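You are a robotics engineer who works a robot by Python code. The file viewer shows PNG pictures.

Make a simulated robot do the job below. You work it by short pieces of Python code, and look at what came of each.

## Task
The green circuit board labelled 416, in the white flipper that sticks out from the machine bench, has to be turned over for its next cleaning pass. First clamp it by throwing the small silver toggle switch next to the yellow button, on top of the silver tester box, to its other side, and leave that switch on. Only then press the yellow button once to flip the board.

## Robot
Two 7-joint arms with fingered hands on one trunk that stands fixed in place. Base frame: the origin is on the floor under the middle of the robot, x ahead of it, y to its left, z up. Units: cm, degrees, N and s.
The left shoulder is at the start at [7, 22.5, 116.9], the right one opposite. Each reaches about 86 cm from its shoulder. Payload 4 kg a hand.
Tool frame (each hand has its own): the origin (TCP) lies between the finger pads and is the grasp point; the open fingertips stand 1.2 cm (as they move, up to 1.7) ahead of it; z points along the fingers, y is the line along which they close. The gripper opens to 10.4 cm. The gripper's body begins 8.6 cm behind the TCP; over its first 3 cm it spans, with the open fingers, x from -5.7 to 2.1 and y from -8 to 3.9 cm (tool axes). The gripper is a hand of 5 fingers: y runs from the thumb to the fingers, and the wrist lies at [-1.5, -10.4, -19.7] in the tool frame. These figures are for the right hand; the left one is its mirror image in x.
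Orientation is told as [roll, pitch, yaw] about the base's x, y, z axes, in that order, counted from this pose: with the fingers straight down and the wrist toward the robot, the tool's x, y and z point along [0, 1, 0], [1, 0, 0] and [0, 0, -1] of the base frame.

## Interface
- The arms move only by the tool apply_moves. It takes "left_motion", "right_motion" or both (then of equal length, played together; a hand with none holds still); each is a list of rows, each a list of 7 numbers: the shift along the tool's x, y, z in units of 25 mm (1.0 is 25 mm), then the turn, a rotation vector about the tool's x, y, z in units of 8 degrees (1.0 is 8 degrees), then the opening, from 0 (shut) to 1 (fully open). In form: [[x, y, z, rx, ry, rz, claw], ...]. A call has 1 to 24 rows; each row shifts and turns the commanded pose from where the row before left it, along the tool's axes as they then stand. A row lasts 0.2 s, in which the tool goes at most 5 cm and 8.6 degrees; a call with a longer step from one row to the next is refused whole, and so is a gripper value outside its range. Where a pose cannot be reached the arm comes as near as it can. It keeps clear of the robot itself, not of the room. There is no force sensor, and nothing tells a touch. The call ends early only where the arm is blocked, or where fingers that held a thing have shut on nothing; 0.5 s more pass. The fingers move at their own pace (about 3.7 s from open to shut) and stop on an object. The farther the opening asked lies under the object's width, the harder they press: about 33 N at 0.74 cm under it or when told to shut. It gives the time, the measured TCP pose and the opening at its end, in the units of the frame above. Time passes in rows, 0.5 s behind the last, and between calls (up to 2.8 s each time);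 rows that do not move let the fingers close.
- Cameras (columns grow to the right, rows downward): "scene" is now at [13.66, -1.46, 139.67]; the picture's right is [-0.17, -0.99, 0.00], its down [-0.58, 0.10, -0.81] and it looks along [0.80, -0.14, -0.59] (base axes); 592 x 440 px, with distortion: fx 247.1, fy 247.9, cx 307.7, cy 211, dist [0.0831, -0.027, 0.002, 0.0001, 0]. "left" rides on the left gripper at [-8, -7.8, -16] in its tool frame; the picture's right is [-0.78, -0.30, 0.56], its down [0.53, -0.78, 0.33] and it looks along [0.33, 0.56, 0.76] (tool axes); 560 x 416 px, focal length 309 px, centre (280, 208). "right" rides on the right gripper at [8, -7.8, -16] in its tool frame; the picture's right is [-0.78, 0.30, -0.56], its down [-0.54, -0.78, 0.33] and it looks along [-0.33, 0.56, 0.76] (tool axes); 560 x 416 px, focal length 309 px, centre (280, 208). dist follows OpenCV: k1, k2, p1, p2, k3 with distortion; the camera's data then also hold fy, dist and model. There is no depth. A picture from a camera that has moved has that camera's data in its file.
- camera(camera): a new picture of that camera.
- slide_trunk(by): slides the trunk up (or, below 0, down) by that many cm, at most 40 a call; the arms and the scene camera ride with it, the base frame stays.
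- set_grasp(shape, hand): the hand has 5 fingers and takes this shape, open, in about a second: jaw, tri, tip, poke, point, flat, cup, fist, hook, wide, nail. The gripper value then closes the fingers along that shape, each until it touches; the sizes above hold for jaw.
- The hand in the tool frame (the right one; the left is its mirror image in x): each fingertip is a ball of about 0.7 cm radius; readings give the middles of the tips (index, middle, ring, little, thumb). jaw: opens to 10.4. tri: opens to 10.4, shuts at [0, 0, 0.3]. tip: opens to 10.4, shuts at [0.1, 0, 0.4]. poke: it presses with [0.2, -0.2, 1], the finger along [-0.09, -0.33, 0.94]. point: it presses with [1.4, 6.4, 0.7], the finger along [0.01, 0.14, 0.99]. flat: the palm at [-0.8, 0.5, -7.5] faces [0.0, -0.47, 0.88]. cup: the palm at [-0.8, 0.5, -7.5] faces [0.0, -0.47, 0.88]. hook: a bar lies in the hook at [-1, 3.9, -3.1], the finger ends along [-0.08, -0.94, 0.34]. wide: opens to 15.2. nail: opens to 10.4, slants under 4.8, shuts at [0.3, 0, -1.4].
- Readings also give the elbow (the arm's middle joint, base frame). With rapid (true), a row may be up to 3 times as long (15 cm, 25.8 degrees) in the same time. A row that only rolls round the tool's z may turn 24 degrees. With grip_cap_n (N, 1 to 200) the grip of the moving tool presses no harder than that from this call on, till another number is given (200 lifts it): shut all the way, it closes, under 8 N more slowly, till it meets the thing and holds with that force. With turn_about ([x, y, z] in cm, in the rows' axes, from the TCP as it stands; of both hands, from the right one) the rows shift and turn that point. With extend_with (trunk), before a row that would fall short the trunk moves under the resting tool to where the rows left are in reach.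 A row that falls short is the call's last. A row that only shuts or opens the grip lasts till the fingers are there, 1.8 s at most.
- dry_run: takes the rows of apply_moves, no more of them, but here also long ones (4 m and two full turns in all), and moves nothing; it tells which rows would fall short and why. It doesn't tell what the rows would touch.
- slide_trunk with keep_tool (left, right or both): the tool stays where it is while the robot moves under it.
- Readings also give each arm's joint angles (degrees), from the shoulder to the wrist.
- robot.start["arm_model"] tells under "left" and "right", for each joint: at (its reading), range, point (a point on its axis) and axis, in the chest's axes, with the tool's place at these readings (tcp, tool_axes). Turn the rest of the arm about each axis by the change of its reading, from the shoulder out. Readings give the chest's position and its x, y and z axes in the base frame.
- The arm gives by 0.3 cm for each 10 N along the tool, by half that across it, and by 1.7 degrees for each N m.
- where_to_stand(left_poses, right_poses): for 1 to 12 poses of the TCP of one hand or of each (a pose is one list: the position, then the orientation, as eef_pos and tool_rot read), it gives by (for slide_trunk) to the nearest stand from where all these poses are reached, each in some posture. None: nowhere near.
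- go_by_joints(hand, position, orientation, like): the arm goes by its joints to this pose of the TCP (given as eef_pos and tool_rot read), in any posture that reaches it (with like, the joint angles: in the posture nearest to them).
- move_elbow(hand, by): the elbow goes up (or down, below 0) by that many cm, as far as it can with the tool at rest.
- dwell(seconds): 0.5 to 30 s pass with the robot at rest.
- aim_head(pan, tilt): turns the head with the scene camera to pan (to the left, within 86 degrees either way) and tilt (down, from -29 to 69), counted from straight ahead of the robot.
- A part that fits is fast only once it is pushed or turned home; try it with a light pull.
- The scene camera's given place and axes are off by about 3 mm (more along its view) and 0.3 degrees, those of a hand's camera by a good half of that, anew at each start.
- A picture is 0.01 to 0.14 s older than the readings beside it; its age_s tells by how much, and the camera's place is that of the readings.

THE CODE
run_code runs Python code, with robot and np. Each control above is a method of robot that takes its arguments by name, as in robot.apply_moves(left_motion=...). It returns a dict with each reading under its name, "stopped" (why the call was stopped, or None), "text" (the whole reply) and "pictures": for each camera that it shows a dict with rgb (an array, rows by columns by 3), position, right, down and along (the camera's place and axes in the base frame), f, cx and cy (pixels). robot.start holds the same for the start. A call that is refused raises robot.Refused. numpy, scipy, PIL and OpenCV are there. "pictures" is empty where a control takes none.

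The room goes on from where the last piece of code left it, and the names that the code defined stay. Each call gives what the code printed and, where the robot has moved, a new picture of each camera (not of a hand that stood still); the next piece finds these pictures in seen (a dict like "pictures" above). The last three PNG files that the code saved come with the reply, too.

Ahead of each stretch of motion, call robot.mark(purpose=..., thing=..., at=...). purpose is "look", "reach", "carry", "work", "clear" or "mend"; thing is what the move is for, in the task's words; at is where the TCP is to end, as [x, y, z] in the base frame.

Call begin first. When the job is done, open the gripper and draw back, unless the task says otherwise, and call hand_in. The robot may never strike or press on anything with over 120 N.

Request:
begin()

```text
The code runs in /workdir/runs/start0.
clock: 0.0
left_eef_pos: [53.51, 29.52, 116.58]
left_tool_rot: [0.0, 0.2, 0.0]
left_gripper_width: 10.35
left_shape: jaw
left_fingertips: [[-0.59, 5.8, 0.29], [1.08, 5.94, 0.46], [2.83, 5.98, -0.05], [4.31, 5.67, -1.88], [0.02, -5.91, 0.13]]
left_joint angles: [73.2, 44.9, -26.1, 105.9, 58.5, -115.2, 33.1]
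left_elbow: [30.51, 45.39, 111.92]
right_eef_pos: [56.42, -23.33, 111.36]
right_tool_rot: [0.0, 0.1, 0.0]
right_gripper_width: 10.41
right_shape: jaw
right_fingertips: [[0.58, 5.75, 0.27], [-1.05, 5.83, 0.38], [-2.84, 5.91, 0.06], [-4.3, 5.7, -1.89], [-0.04, -5.86, 0.11]]
right_joint angles: [72.9, 42.3, -39.4, 106.6, 55.6, -105.9, 41.9]
right_elbow: [31.56, -43.77, 110.9]
trunk travel left (down, up): [-66.4, 27.6]
chest position: [0.06, 0.03, 116.88]
chest axes: [[1.0, -0.0002, -0.0002], [0.0002, 1.0, 0.0], [0.0002, 0.0, 1.0]]
head pan, tilt: [-9.6, 35.8]
at 0 s; pictures: scene, right, left
```

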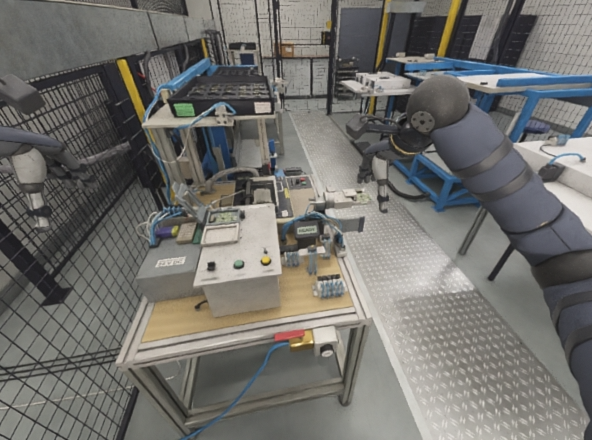

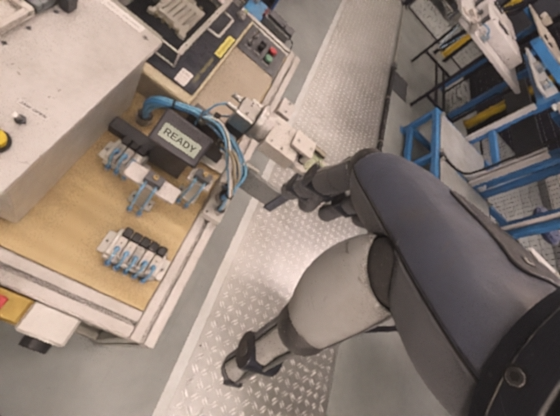

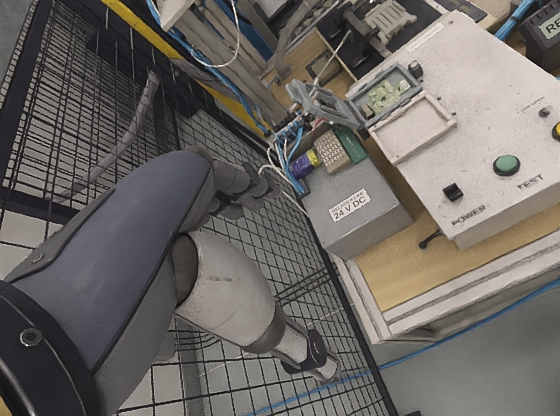

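```python
from PIL import Image
import cv2
S=robot.start
print(S.keys())
P=S['pictures']
for k,p in P.items():
    print(k,{a:(b if a!='rgb' else b.shape) for a,b in p.items()})
def crop(p,box,sc,name):
    im=Image.fromarray(p['rgb']).crop(box)
    im=im.resize((im.width*sc,im.height*sc),Image.BICUBIC); im.save(name)
crop(P['scene'],(180,170,380,330),5,'a.png')
crop(P['left'],(440,70,560,240),6,'b.png')
crop(P['right'],(0,70,100,170),8,'c.png')
print(S['arm_model'])
```

```text
dict_keys(['stopped', 'text', 'clock', 'left_eef_pos', 'left_tool_rot', 'left_gripper_width', 'left_shape', 'left_fingertips', 'left_joint angles', 'left_elbow', 'right_eef_pos', 'right_tool_rot', 'right_gripper_width', 'right_shape', 'right_fingertips', 'right_joint angles', 'right_elbow', 'trunk travel left (down, up)', 'chest position', 'chest axes', 'head pan, tilt', 'pictures', 'arm_model'])
scene {'position': array([ 13.66,  -1.46, 139.67]), 'right': array([-1.669e-01, -9.860e-01,  1.000e-04]), 'down': array([-0.5773,  0.0977, -0.8107]), 'along': array([ 0.7993, -0.1353, -0.5855]), 'f': 247.1, 'cx': 307.7, 'cy': 211.0, 'fy': 247.9, 'dist': array([ 0.0831, -0.027 ,  0.002 ,  0.0001,  0.    ]), 'model': 'radial', 'age_s': 0.051, 'rgb': (440, 592, 3)}
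right {'position': array([ 48.64, -15.35, 127.32]), 'right': array([ 0.2966, -0.7754,  0.5575]), 'down': array([-0.7776, -0.535 , -0.3304]), 'along': array([ 0.5544, -0.3355, -0.7617]), 'f': 308.7, 'cx': 280.0, 'cy': 208.0, 'age_s': 0.031, 'rgb': (416, 560, 3)}
left {'position': array([ 45.68,  21.58, 132.76]), 'right': array([-0.2982, -0.7767, -0.5547]), 'down': array([-0.7773,  0.535 , -0.3311]), 'along': array([ 0.5539,  0.3324, -0.7634]), 'f': 308.7, 'cx': 280.0, 'cy': 208.0, 'age_s': 0.05, 'rgb': (416, 560, 3)}
{'left': {'at': [73.18, 44.92, -26.14, 105.86, 58.51, -115.17, 33.05], 'range': [[-66.0, 170.0], [-23.0, 147.0], [-147.0, 147.0], [2.0, 144.0], [-164.0, 164.0], [-115.0, 115.0], [-172.0, 172.0]], 'point': [[6.98, 15.5, 0.01], [6.98, 22.5, 0.01], [13.69, 29.49, -2.02], [30.46, 45.18, -5.21], [35.55, 41.47, 2.72], [42.95, 31.08, 19.5], [46.25, 31.08, 15.1]], 'axis': [[0.0, -1.0, 0.0], [0.2892, 0.0, 0.9573], [-0.6778, -0.7062, 0.2047], [0.4795, -0.6356, -0.605], [-0.351, 0.493, -0.7961], [-0.4353, -0.8386, -0.3274], [-0.6011, 0.0, 0.7992]], 'slides': [False, False, False, False, False, False, False], 'tcp': [53.37, 29.58, -0.24], 'tool_axes': [[-0.0006, 1.0, -0.0005], [1.0, 0.0006, -0.0009], [-0.0009, -0.0005, -1.0]]}, 'right': {'at': [72.88, 42.28, -39.38, 106.63, 55.58, -105.91, 41.88], 'range': [[-66.0, 170.0], [-23.0, 147.0], [-147.0, 147.0], [2.0, 144.0], [-164.0, 164.0], [-115.0, 115.0], [-172.0, 172.0]], 'point': [[6.98, -15.5, 0.01], [6.98, -22.5, 0.01], [13.98, -29.16, -2.15], [31.58, -43.76, -5.95], [37.33, -38.41, 0.43], [45.9, -24.87, 14.13], [49.21, -24.87, 9.74]], 'axis': [[0.0, -1.0, 0.0], [-0.2942, 0.0, -0.9557], [0.7072, -0.6727, -0.2177], [-0.3103, -0.5719, 0.7593], [0.4063, 0.6423, 0.6498], [0.5336, -0.7441, 0.4019], [0.6019, 0.0003, -0.7986]],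 'slides': [False, False, False, False, False, False, False], 'tcp': [56.34, -23.37, -5.6], 'tool_axes': [[-0.0006, 1.0, -0.0001], [1.0, 0.0006, 0.0001], [0.0001, -0.0001, -1.0]]}}
at 0 s; pictures: a.png, b.png, c.png
```

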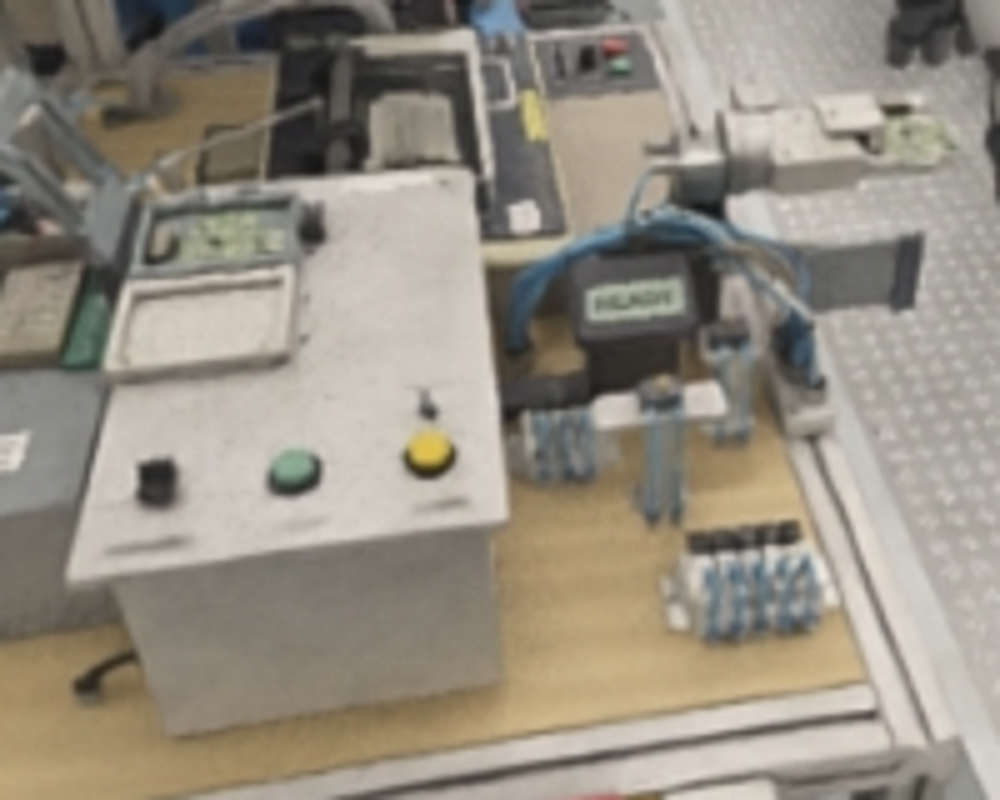

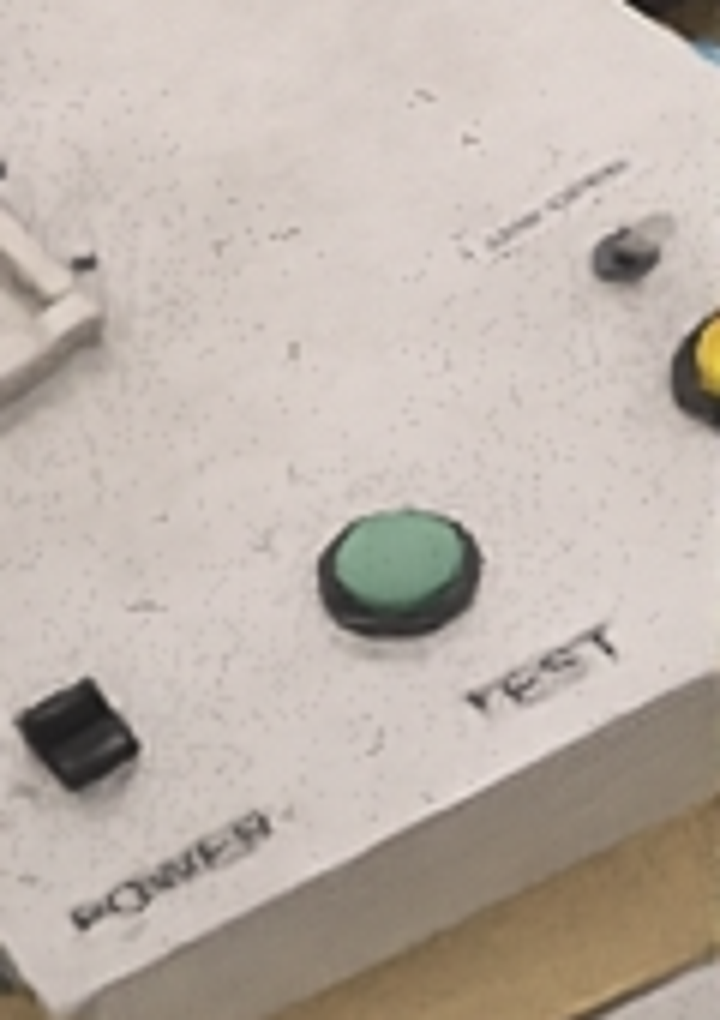

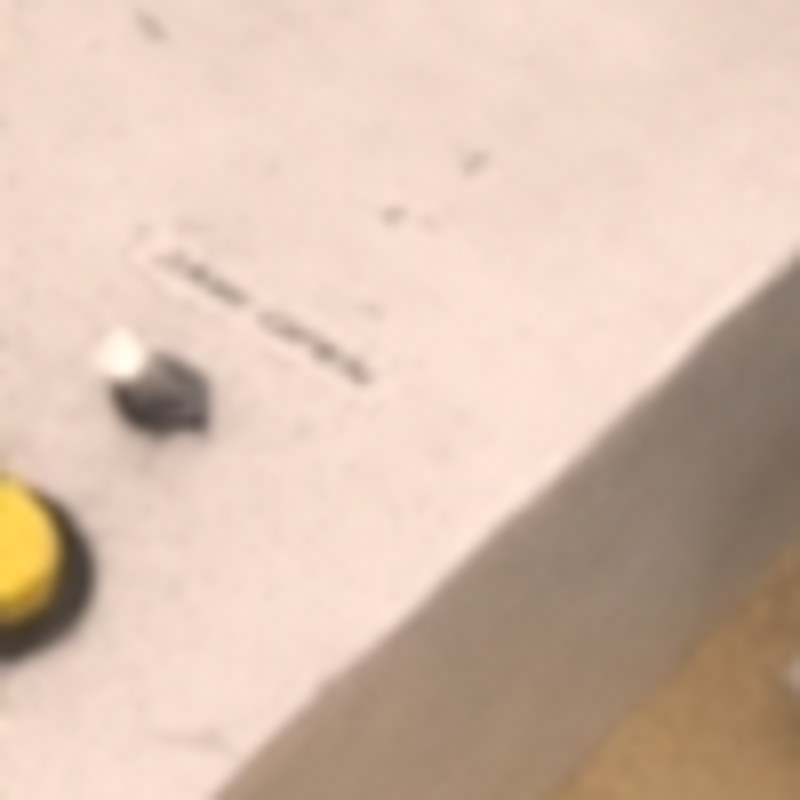

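```python
def ray(p,uv):
    u,v=uv
    if 'dist' in p:
        K=np.array([[p['f'],0,p['cx']],[0,p['fy'],p['cy']],[0,0,1]])
        x,y=cv2.undistortPoints(np.array([[[u,v]]],float),K,np.array(p['dist']))[0,0]
    else:
        x=(u-p['cx'])/p['f'];y=(v-p['cy'])/p['f']
    d=x*p['right']+y*p['down']+p['along']
    return np.array(p['position']),d/np.linalg.norm(d)
def proj(p,X):
    d=np.array(X,float)-p['position']
    x,y,z=d@p['right'],d@p['down'],d@p['along']
    if 'dist' in p:
        K=np.array([[p['f'],0,p['cx']],[0,p['fy'],p['cy']],[0,0,1]])
        return cv2.projectPoints(np.array([[x,y,z]]),np.zeros(3),np.zeros(3),K,np.array(p['dist']))[0][0,0]
    return np.array([p['cx']+p['f']*x/z,p['cy']+p['f']*y/z])
def tri(obs):
    A=np.zeros((3,3));b=np.zeros(3)
    for p,uv in obs:
        o,d=ray(p,uv);M=np.eye(3)-np.outer(d,d);A+=M;b+=M@o
    X=np.linalg.solve(A,b)
    return X,[np.round(proj(p,X)-uv,1) for p,uv in obs]
def onz(p,uv,z):
    o,d=ray(p,uv);return o+d*(z-o[2])/d[2]
np.set_printoptions(precision=2,suppress=True)
sc,L,R=P['scene'],P['left'],P['right']
print('toggle base',tri([(sc,(265.6,252)),(L,(544.2,113)),(R,(20,119.7))]))
print('toggle base LR',tri([(L,(544.2,113)),(R,(20,119.7))]))
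print('toggle tip',tri([(L,(440+657/6,70+228/6)),(R,(120/8,70+352/8))]))
print('green',tri([(sc,(180+293/5,170+467/5)),(L,(440+400/6,70+555/6))]))
print('yellow',tri([(sc,(180+430/5,170+447/5)),(R,(-1,70+540/8))]))
print('label',tri([(L,(440+557/6,70+205/6)),(R,(265/8,70+320/8))]))
crop(L,(525,90,560,145),16,'a.png')
crop(R,(0,95,55,160),14,'b.png')
crop(sc,(245,235,290,280),20,'c.png')
```

```text
toggle base (array([67.42,  1.67, 86.87]), [array([ 1.3, -0. ]), array([-1.5,  0.7]), array([-2.4, -1.6])])
toggle base LR (array([67.46,  1.45, 86.74]), [array([-0.,  0.]), array([ 0., -0.])])
toggle tip (array([66.88,  1.44, 88.51]), [array([-0.2, -0.2]), array([-0.2,  0.3])])
green (array([63.37,  9.18, 88.16]), [array([ 0.6, -0.7]), array([-0.5,  1.9])])
yellow (array([64.67,  1.82, 86.42]), [array([0.9, 0.6]), array([-1.4, -2.7])])
label (array([69.47,  1.42, 86.64]), [array([0.1, 0.1]), array([ 0.1, -0.1])])
at 0 s; pictures: a.png, b.png, c.png
```

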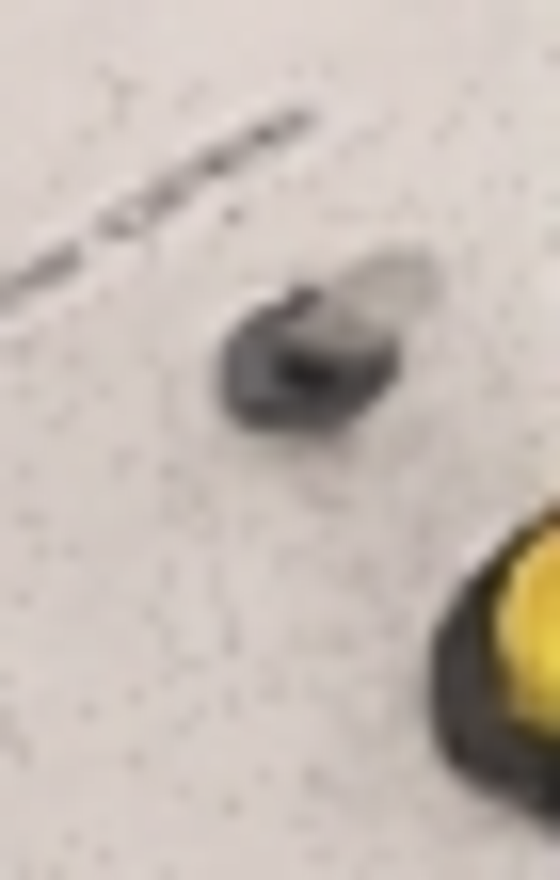

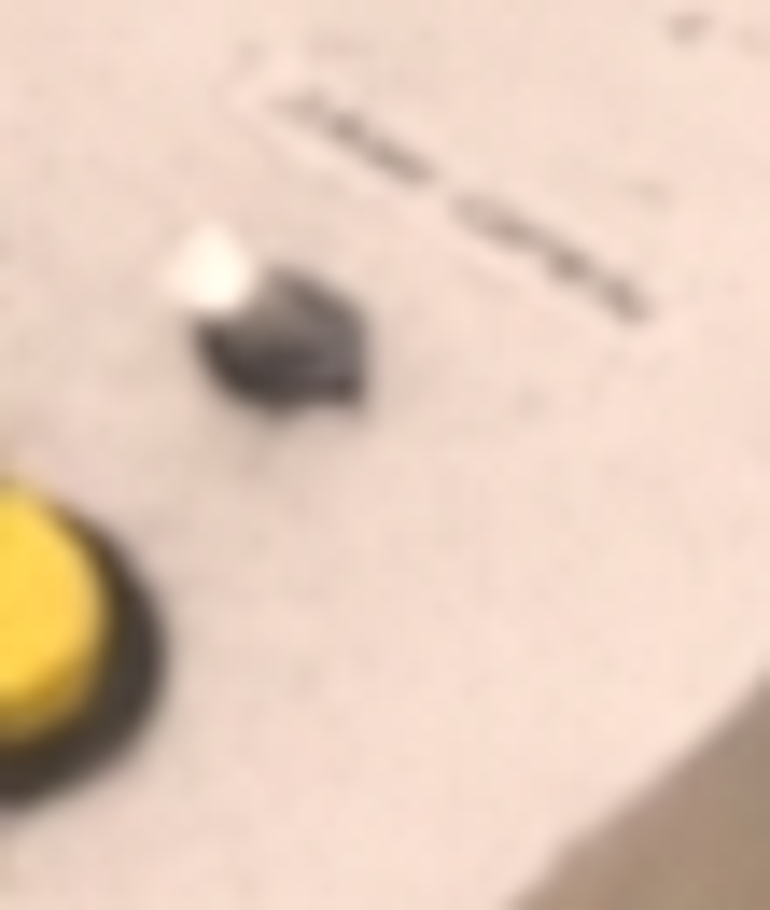

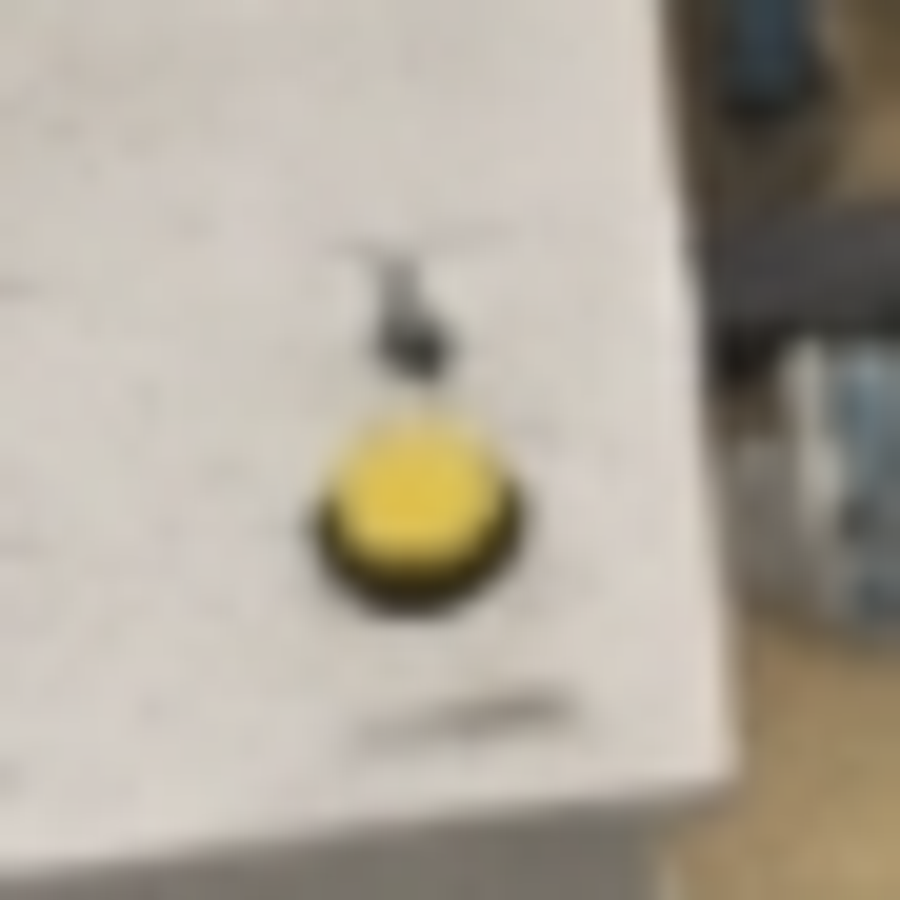

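```python
from scipy.spatial.transform import Rotation as Rot
R0=np.array([[0,1,0],[1,0,0],[0,0,-1]],float).T
def Rm(rpy): return Rot.from_euler('xyz',rpy,degrees=True).as_matrix()@R0
print(Rm([0,-20,0]), Rm([0,-20,0])@np.array([-0.09,-0.33,0.94]))
crop(R,(215,80,345,200),7,'a.png')
crop(sc,(305,175,385,240),11,'b.png')
print('board',tri([(sc,(180+915/5,170+140/5)),(R,(313,163))]))
for z in (87.3,87.7,88.1):
    print(z,onz(sc,(245+418/20,235+492/20),z),onz(R,(-1,137.5),z))
print(onz(sc,(245+412/20,235+345/20),86.8))
print('corners',[onz(sc,(180+u/5,170+v/5),86.6) for u,v in [(68,583),(508,522),(470,170)]])
print(robot.where_to_stand(right_poses=[[65,1.3,97,0,-20,0],[65.5,1.3,89,0,-20,0],[68,1.3,89,0,-20,0],[63.5,1.3,88,0,-20,0]])['text'])
```

```text
[[ 0.    0.94  0.34]
 [ 1.    0.    0.  ]
 [ 0.    0.34 -0.94]] [ 0.01 -0.09 -1.  ]
board (array([ 94.93, -38.14,  84.  ]), [array([-0.6,  0. ]), array([0.7, 0.8])])
87.3 [64.03  2.03 87.3 ] [64.13  1.16 87.3 ]
87.7 [63.64  2.   87.7 ] [63.97  1.   87.7 ]
88.1 [63.26  1.97 88.1 ] [63.82  0.83 88.1 ]
[67.45  2.07 86.8 ]
corners [array([58.78, 20.29, 86.6 ]), array([58.62, -1.94, 86.6 ]), array([92.74, -1.82, 86.6 ])]
by: 0.0
at 0 s; pictures: scene, a.png, b.png
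```

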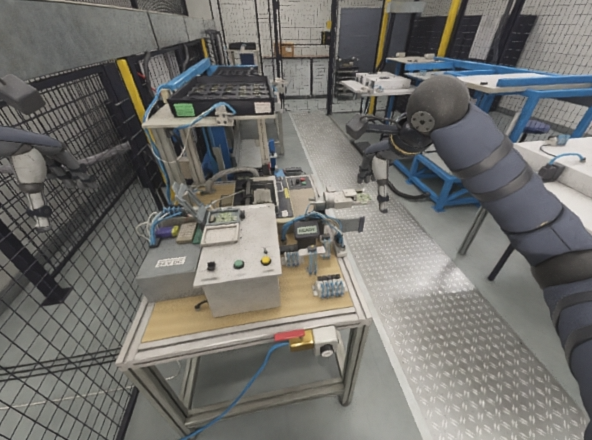

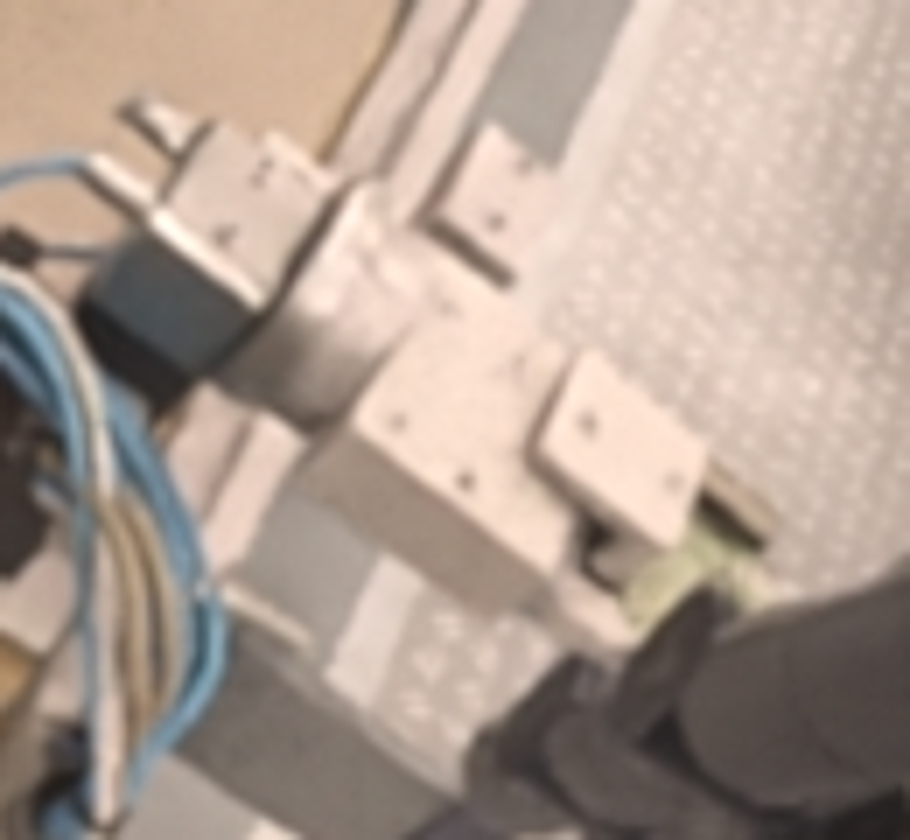

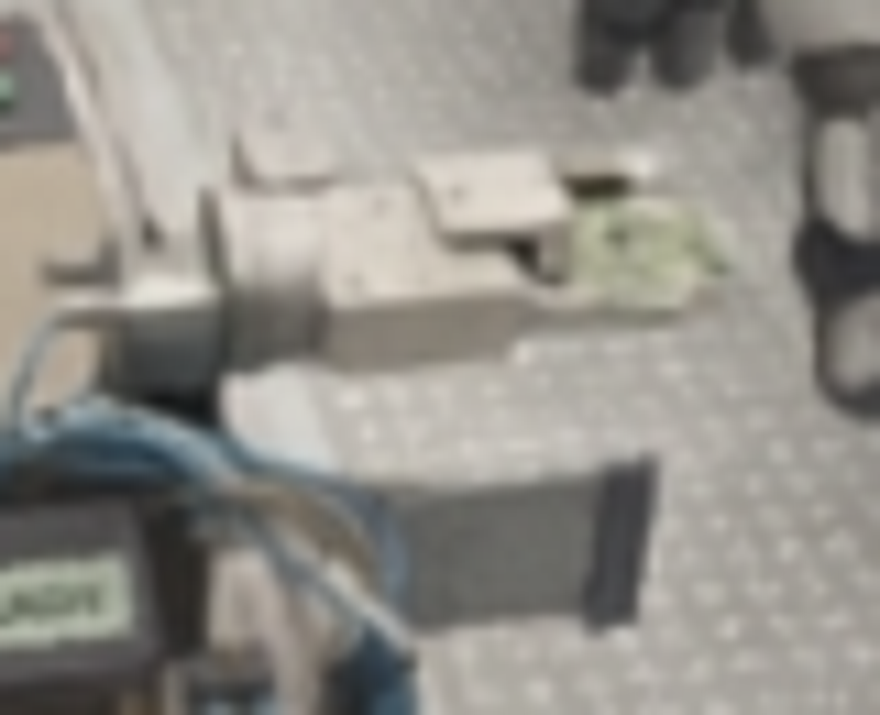

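```python
robot.mark(purpose="reach",thing="silver toggle switch",at=[64.7,1.25,95])
r=robot.set_grasp(shape='poke',hand='right')
print(r['text'])
def rows_to(p0,Ra,p1,Rb,n,g=1.0,ease=False):
    p0=np.array(p0,float);p1=np.array(p1,float)
    rv=Rot.from_matrix(Ra.T@Rb).as_rotvec()
    s=np.linspace(0,1,n+1)
    if ease: s=0.5*s+0.5*(0.5-0.5*np.cos(np.pi*s))
    rows=[]
    for i in range(n):
        Ri=Ra@Rot.from_rotvec(rv*s[i]).as_matrix()
        ds=s[i+1]-s[i]
        rows.append([float(x) for x in list(Ri.T@((p1-p0)*ds)/2.5)+list(np.degrees(rv*ds)/8)+[g]])
    return rows
cur=r
for rpy in ([0,-20,0],[0,-20,15]):
    rows=rows_to(cur['right_eef_pos'],Rm(cur['right_tool_rot']),[64.7,1.25,95],Rm(rpy),10,ease=True)
    print(robot.dry_run(right_motion=rows)['text'])
```

```text
clock: 1.6
left_eef_pos: [53.49, 29.52, 116.59]
left_tool_rot: [0.0, 0.2, 0.0]
left_gripper_width: 10.35
left_shape: jaw
left_fingertips: [[-0.59, 5.8, 0.29], [1.08, 5.94, 0.46], [2.83, 5.98, -0.05], [4.31, 5.67, -1.88], [0.02, -5.91, 0.13]]
left_joint angles: [73.2, 44.9, -26.1, 105.9, 58.5, -115.2, 33.1]
left_elbow: [30.51, 45.39, 111.92]
right_eef_pos: [56.41, -23.32, 111.37]
right_tool_rot: [0.0, 0.1, 0.0]
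right_gripper_width: 0.03
right_shape: poke
right_fingertips: [[0.12, 0.6, 0.49], [-0.95, -0.36, -4.49], [-2.59, -0.73, -4.93], [-3.8, -0.94, -5.68], [1.03, 0.09, -3.86]]
right_joint angles: [72.9, 42.3, -39.4, 106.7, 55.6, -105.9, 41.9]
right_elbow: [31.56, -43.77, 110.9]
trunk travel left (down, up): [-66.4, 27.6]
chest position: [0.05, 0.03, 116.88]
chest axes: [[1.0, 0.0, -0.0001], [0.0, 1.0, 0.0], [0.0001, 0.0, 1.0]]
head pan, tilt: [-9.6, 35.8]
every row is in reach
right fingertips at the last pose, as now bent (base frame): [[65.4, 1.3, 94.7], [62.8, 0.3, 99.0], [62.3, -1.3, 99.4], [61.9, -2.6, 100.0], [63.3, 2.2, 98.6]]
every row is in reach
right fingertips at the last pose, as now bent (base frame): [[65.3, 1.5, 94.7], [63.0, -0.2, 99.0], [63.0, -1.8, 99.4], [62.9, -3.2, 100.0], [63.1, 1.8, 98.6]]
at 2 s; pictures: scene, right
```

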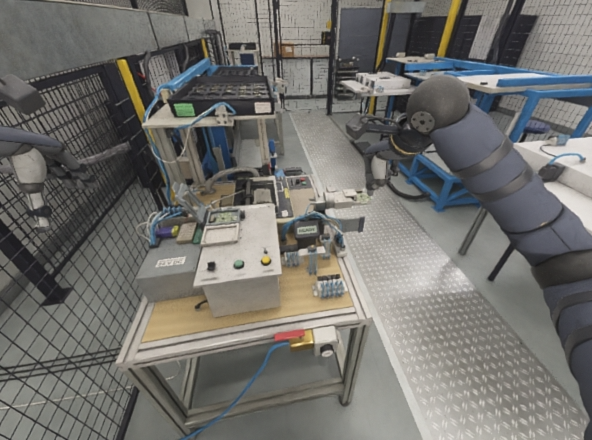

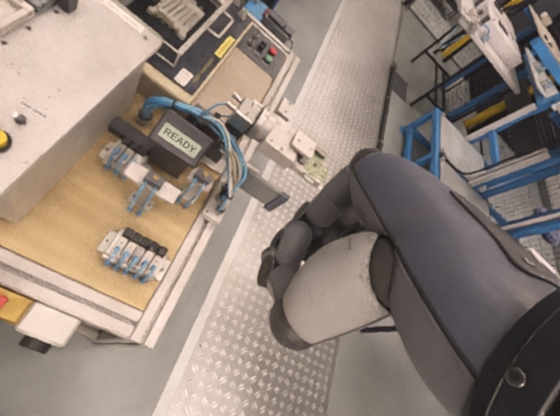

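```python
R_pre=seen['right']; sc_pre=seen['scene']
crop(R_pre,(255,100,345,200),9,'c.png')
cmd_p=np.array([64.6,1.3,93.5]); cmd_R=Rm([0,-20,0])
rows=rows_to(cur['right_eef_pos'],Rm(cur['right_tool_rot']),cmd_p,cmd_R,10,g=0.0,ease=True)
robot.mark(purpose="reach",thing="silver toggle switch",at=cmd_p.tolist())
cur=robot.apply_moves(right_motion=rows)
print(cur['text'])
```

```text
clock: 4.2
left_eef_pos: [53.53, 29.52, 116.56]
left_tool_rot: [0.0, 0.2, 0.0]
left_gripper_width: 10.35
left_shape: jaw
left_fingertips: [[-0.59, 5.8, 0.29], [1.08, 5.94, 0.46], [2.83, 5.98, -0.05], [4.31, 5.67, -1.88], [0.02, -5.91, 0.13]]
left_joint angles: [73.1, 44.9, -26.2, 105.9, 58.5, -115.1, 33.0]
left_elbow: [30.51, 45.39, 111.92]
right_eef_pos: [64.65, 1.31, 93.32]
right_tool_rot: [0.0, -19.8, -0.1]
right_gripper_width: 0.03
right_shape: poke
right_fingertips: [[0.16, -0.15, 0.26], [-0.9, -0.36, -4.69], [-2.48, -0.7, -5.53], [-3.73, -0.87, -6.19], [0.55, -0.39, -4.06]]
right_joint angles: [60.6, 12.8, -67.5, 91.8, 8.4, -81.6, 66.6]
right_elbow: [35.62, -28.15, 101.57]
right joints allow a turn about the tool's z of: [70.0, -160.0]
trunk travel left (down, up): [-66.4, 27.6]
chest position: [0.06, 0.04, 116.93]
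chest axes: [[1.0, 0.0, -0.0002], [0.0, 1.0, -0.0001], [0.0002, 0.0001, 1.0]]
head pan, tilt: [-9.6, 35.8]
at 4 s; pictures: scene, right, c.png
```

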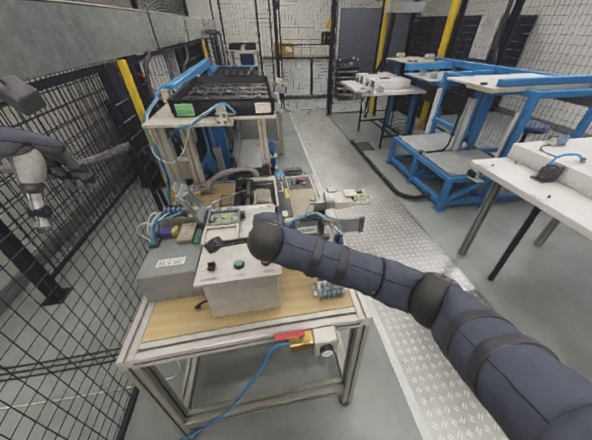

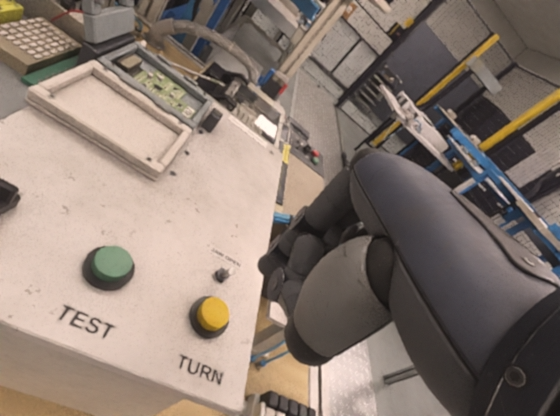

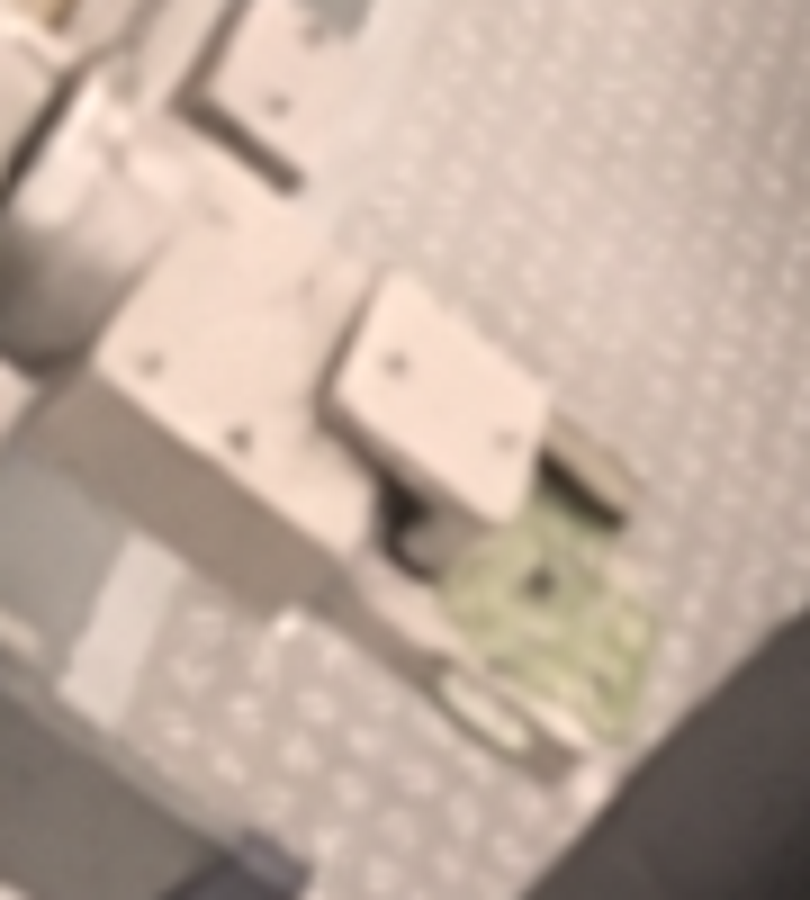

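```python
R1=seen['right']; sc1=seen['scene']
def avg(cam,n=6):
    ps=[robot.camera(camera=cam)['pictures'][cam] for _ in range(n)]
    p=dict(ps[-1]); p['rgb']=np.mean([q['rgb'].astype(float) for q in ps],0).round().astype(np.uint8); return p
R1=avg('right'); L1=avg('left'); sc1=avg('scene')
print(R1['position'],seen['right']['position'])
crop(R1,(180,235,290,345),9,'a.png')
crop(R1,(205,252,245,292),22,'b.png')
crop(L1,(500,60,560,160),10,'c.png')
```

```text
[ 51.85   9.27 105.66] [ 51.85   9.27 105.66]
at 4 s; pictures: a.png, b.png, c.png
```

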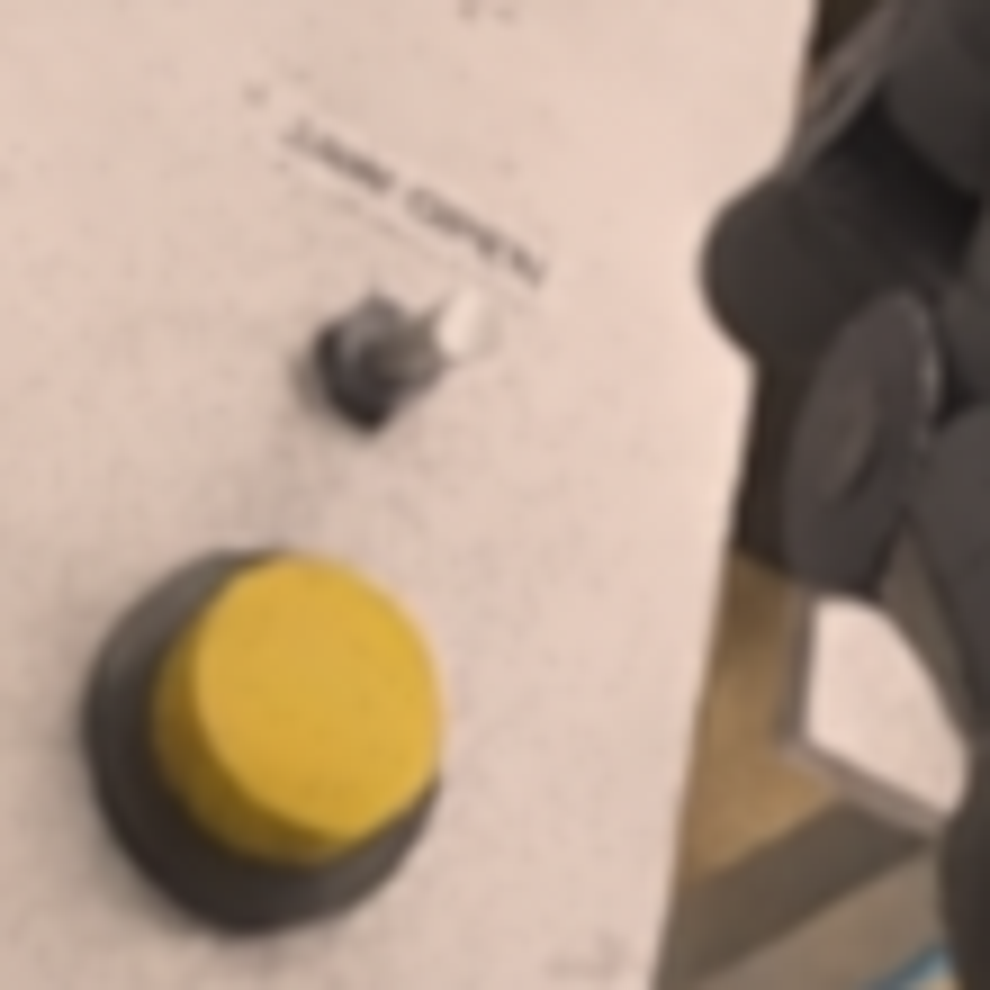

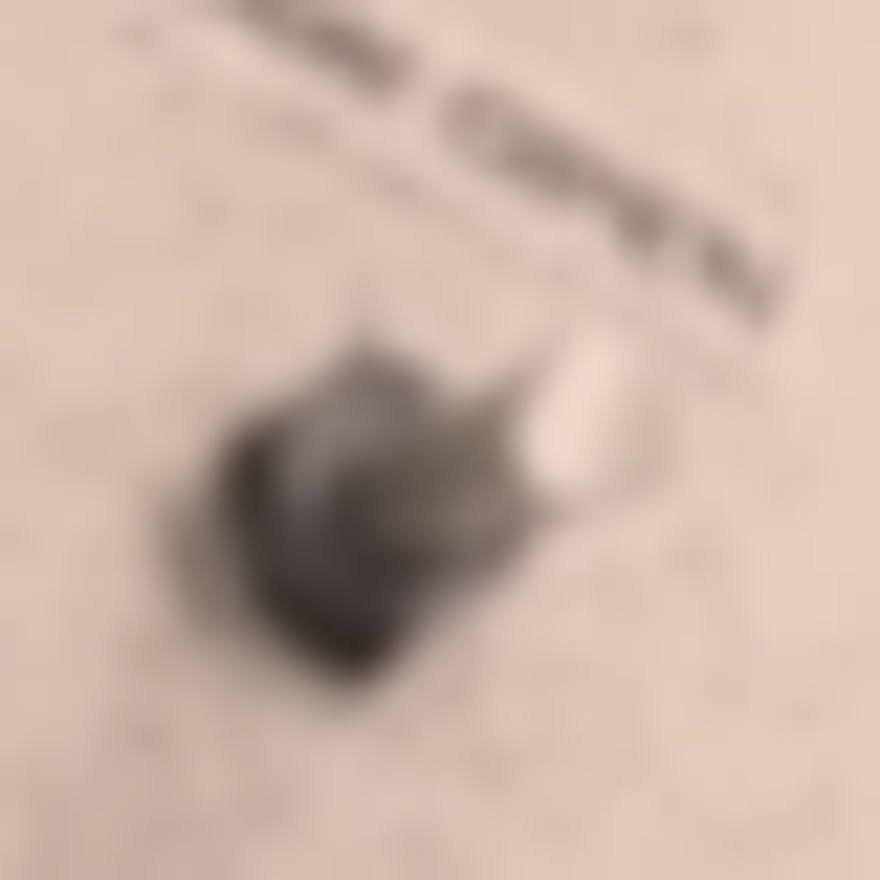

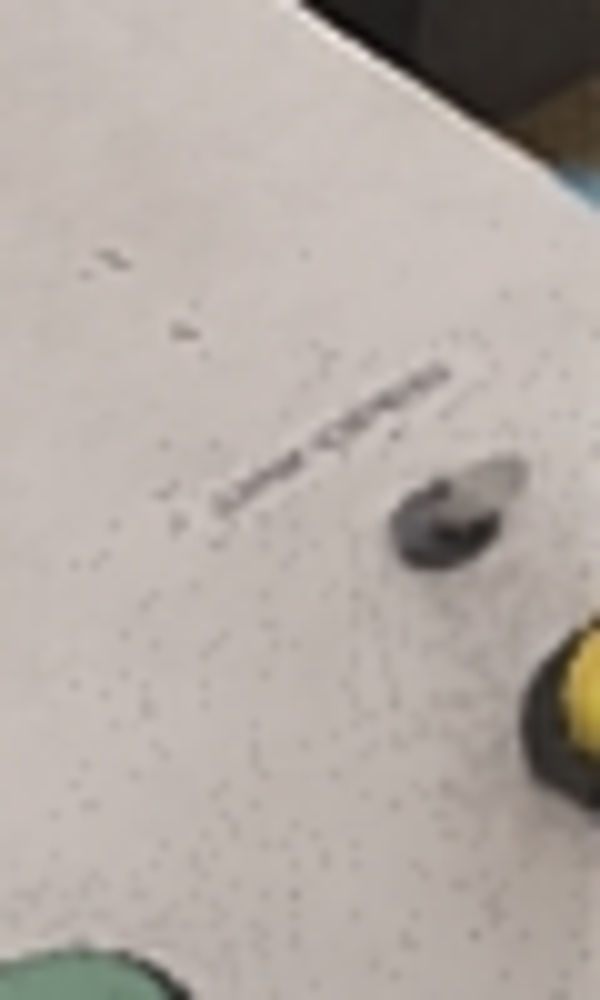

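```python
tipobs=[(R1,(205+590/22,252+425/22)),(L1,(500+505/10,60+478/10)),(R,(212/14,95+272/14))]
baseobs=[(R1,(205+375/22,252+515/22)),(L1,(500+447/10,60+523/10)),(R,(283/14,95+340/14))]
labobs=[(R1,(180+413/9,235+203/9)),(L1,(500+332/10,60+440/10)),(R,(465/14,95+207/14))]
for n,o in (('tip',tipobs),('base',baseobs),('label',labobs)):
    print(n,tri(o),'RR',tri([o[0],o[2]]))
for z in (87.4,87.7,88.0,88.3):
    c=onz(R1,(180+318/9,235+697/9),z)
    print(z,c,proj(R,c),proj(L1,c),proj(sc,c),[round(float(np.linalg.norm(onz(R1,(180+u/9,235+v/9),z)-c)),2) for u,v in [(195,670),(443,720),(300,553),(335,838)]],
      [round(float(np.linalg.norm(onz(R,(u/14,95+v/14),z)-c)),2) for u,v in [(10,482),(75,530),(105,600),(70,670),(5,700)]])
tipc=np.array(cur['right_eef_pos'])+Rm(cur['right_tool_rot'])@np.array(cur['right_fingertips'][0])
print(tipc,proj(R1,tipc),(proj(R1,tipc)-[180,235])*9, 0.7*308.7/((tipc-R1['position'])@R1['along'])*9)
```

```text
tip (array([66.91,  1.48, 88.29]), [array([2.7, 0.3]), array([-1.9,  1.1]), array([-0.3,  0.5])]) RR (array([67.07,  1.59, 88.03]), [array([ 0.1, -0.4]), array([-0. ,  0.3])])
base (array([67.53,  1.5 , 86.61]), [array([ 2.4, -0.2]), array([-1.3,  1.2]), array([-0.1,  0.4])]) RR (array([67.64,  1.6 , 86.37]), [array([ 0.1, -0.5]), array([-0.1,  0.4])])
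label (array([69.56,  1.51, 86.4 ]), [array([2.6, 0.1]), array([-1.6,  1.3]), array([-0.1,  0.3])]) RR (array([69.72,  1.63, 86.11]), [array([ 0. , -0.3]), array([-0. ,  0.3])])
87.4 [63.67  1.7  87.4 ] [ -9.97 136.75] [566.42 129.97] [267.06 260.14] [1.05, 1.12, 1.17, 1.08] [1.32, 1.38, 1.41, 1.35, 1.23]
87.7 [63.48  1.82 87.7 ] [-13.2  135.79] [566.99 130.33] [266.54 259.96] [1.03, 1.1, 1.15, 1.06] [1.43, 1.57, 1.65, 1.6, 1.45]
88.0 [63.28  1.95 88.  ] [-16.51 134.8 ] [567.56 130.69] [266.01 259.78] [1.01, 1.08, 1.13, 1.04] [1.57, 1.77, 1.89, 1.85, 1.69]
88.3 [63.09  2.07 88.3 ] [-19.9  133.79] [568.14 131.06] [265.47 259.6 ] [1.0, 1.07, 1.11, 1.03] [1.75, 1.99, 2.14, 2.11, 1.93]
[64.6   1.47 93.02] [268.58 265.01] [797.18 270.09] 101.1193537700698
at 4 s; pictures: none, as the robot has not moved
```

```python
def projN(p,X):
    d=X-p['position']; c=np.stack([d@p['right'],d@p['down'],d@p['along']],-1)
    if 'dist' in p:
        K=np.array([[p['f'],0,p['cx']],[0,p['fy'],p['cy']],[0,0,1]])
        return cv2.projectPoints(c.reshape(-1,3),np.zeros(3),np.zeros(3),K,np.array(p['dist']))[0].reshape(X.shape[:-1]+(2,))
    return np.stack([p['cx']+p['f']*c[...,0]/c[...,2],p['cy']+p['f']*c[...,1]/c[...,2]],-1)
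def rect(p,z=86.4,x0=56,x1=95,y0=-4,y1=22,s=16):
    xs=x1-(np.arange(int((x1-x0)*s))+.5)/s; ys=y1-(np.arange(int((y1-y0)*s))+.5)/s
    X=np.stack(list(np.meshgrid(xs,ys,indexing='ij'))+[np.full((len(xs),len(ys)),z)],-1)
    uv=(projN(p,X)-0.5).astype(np.float32)
    return cv2.remap(p['rgb'],uv[...,0],uv[...,1],cv2.INTER_CUBIC)
Image.fromarray(np.hstack([rect(p) for p in (R,R1,L1,sc)])).save('a.png')
Image.fromarray(np.hstack([rect(p,x0=57,x1=79,y0=-4,y1=12,s=32) for p in (R,R1,L1)])).save('b.png')
# fingertip overlay in start pictures
ims=[]
for h,p in (('right',R),('left',L)):
    im=cv2.resize(p['rgb'],None,fx=4,fy=4,interpolation=cv2.INTER_CUBIC)
    for t in S[h+'_fingertips']:
        X=np.array(S[h+'_eef_pos'])+Rm(S[h+'_tool_rot'])@np.array(t)
        uv=proj(p,X)*4; rr=0.7*p['f']/((X-p['position'])@p['along'])*4
        cv2.circle(im,(int(uv[0]),int(uv[1])),int(rr),(255,0,0),1)
    ims.append(im[600:1640,800:1440])
Image.fromarray(np.hstack(ims)).save('c.png')
```

```text
at 4 s; pictures: a.png, b.png, c.png
```

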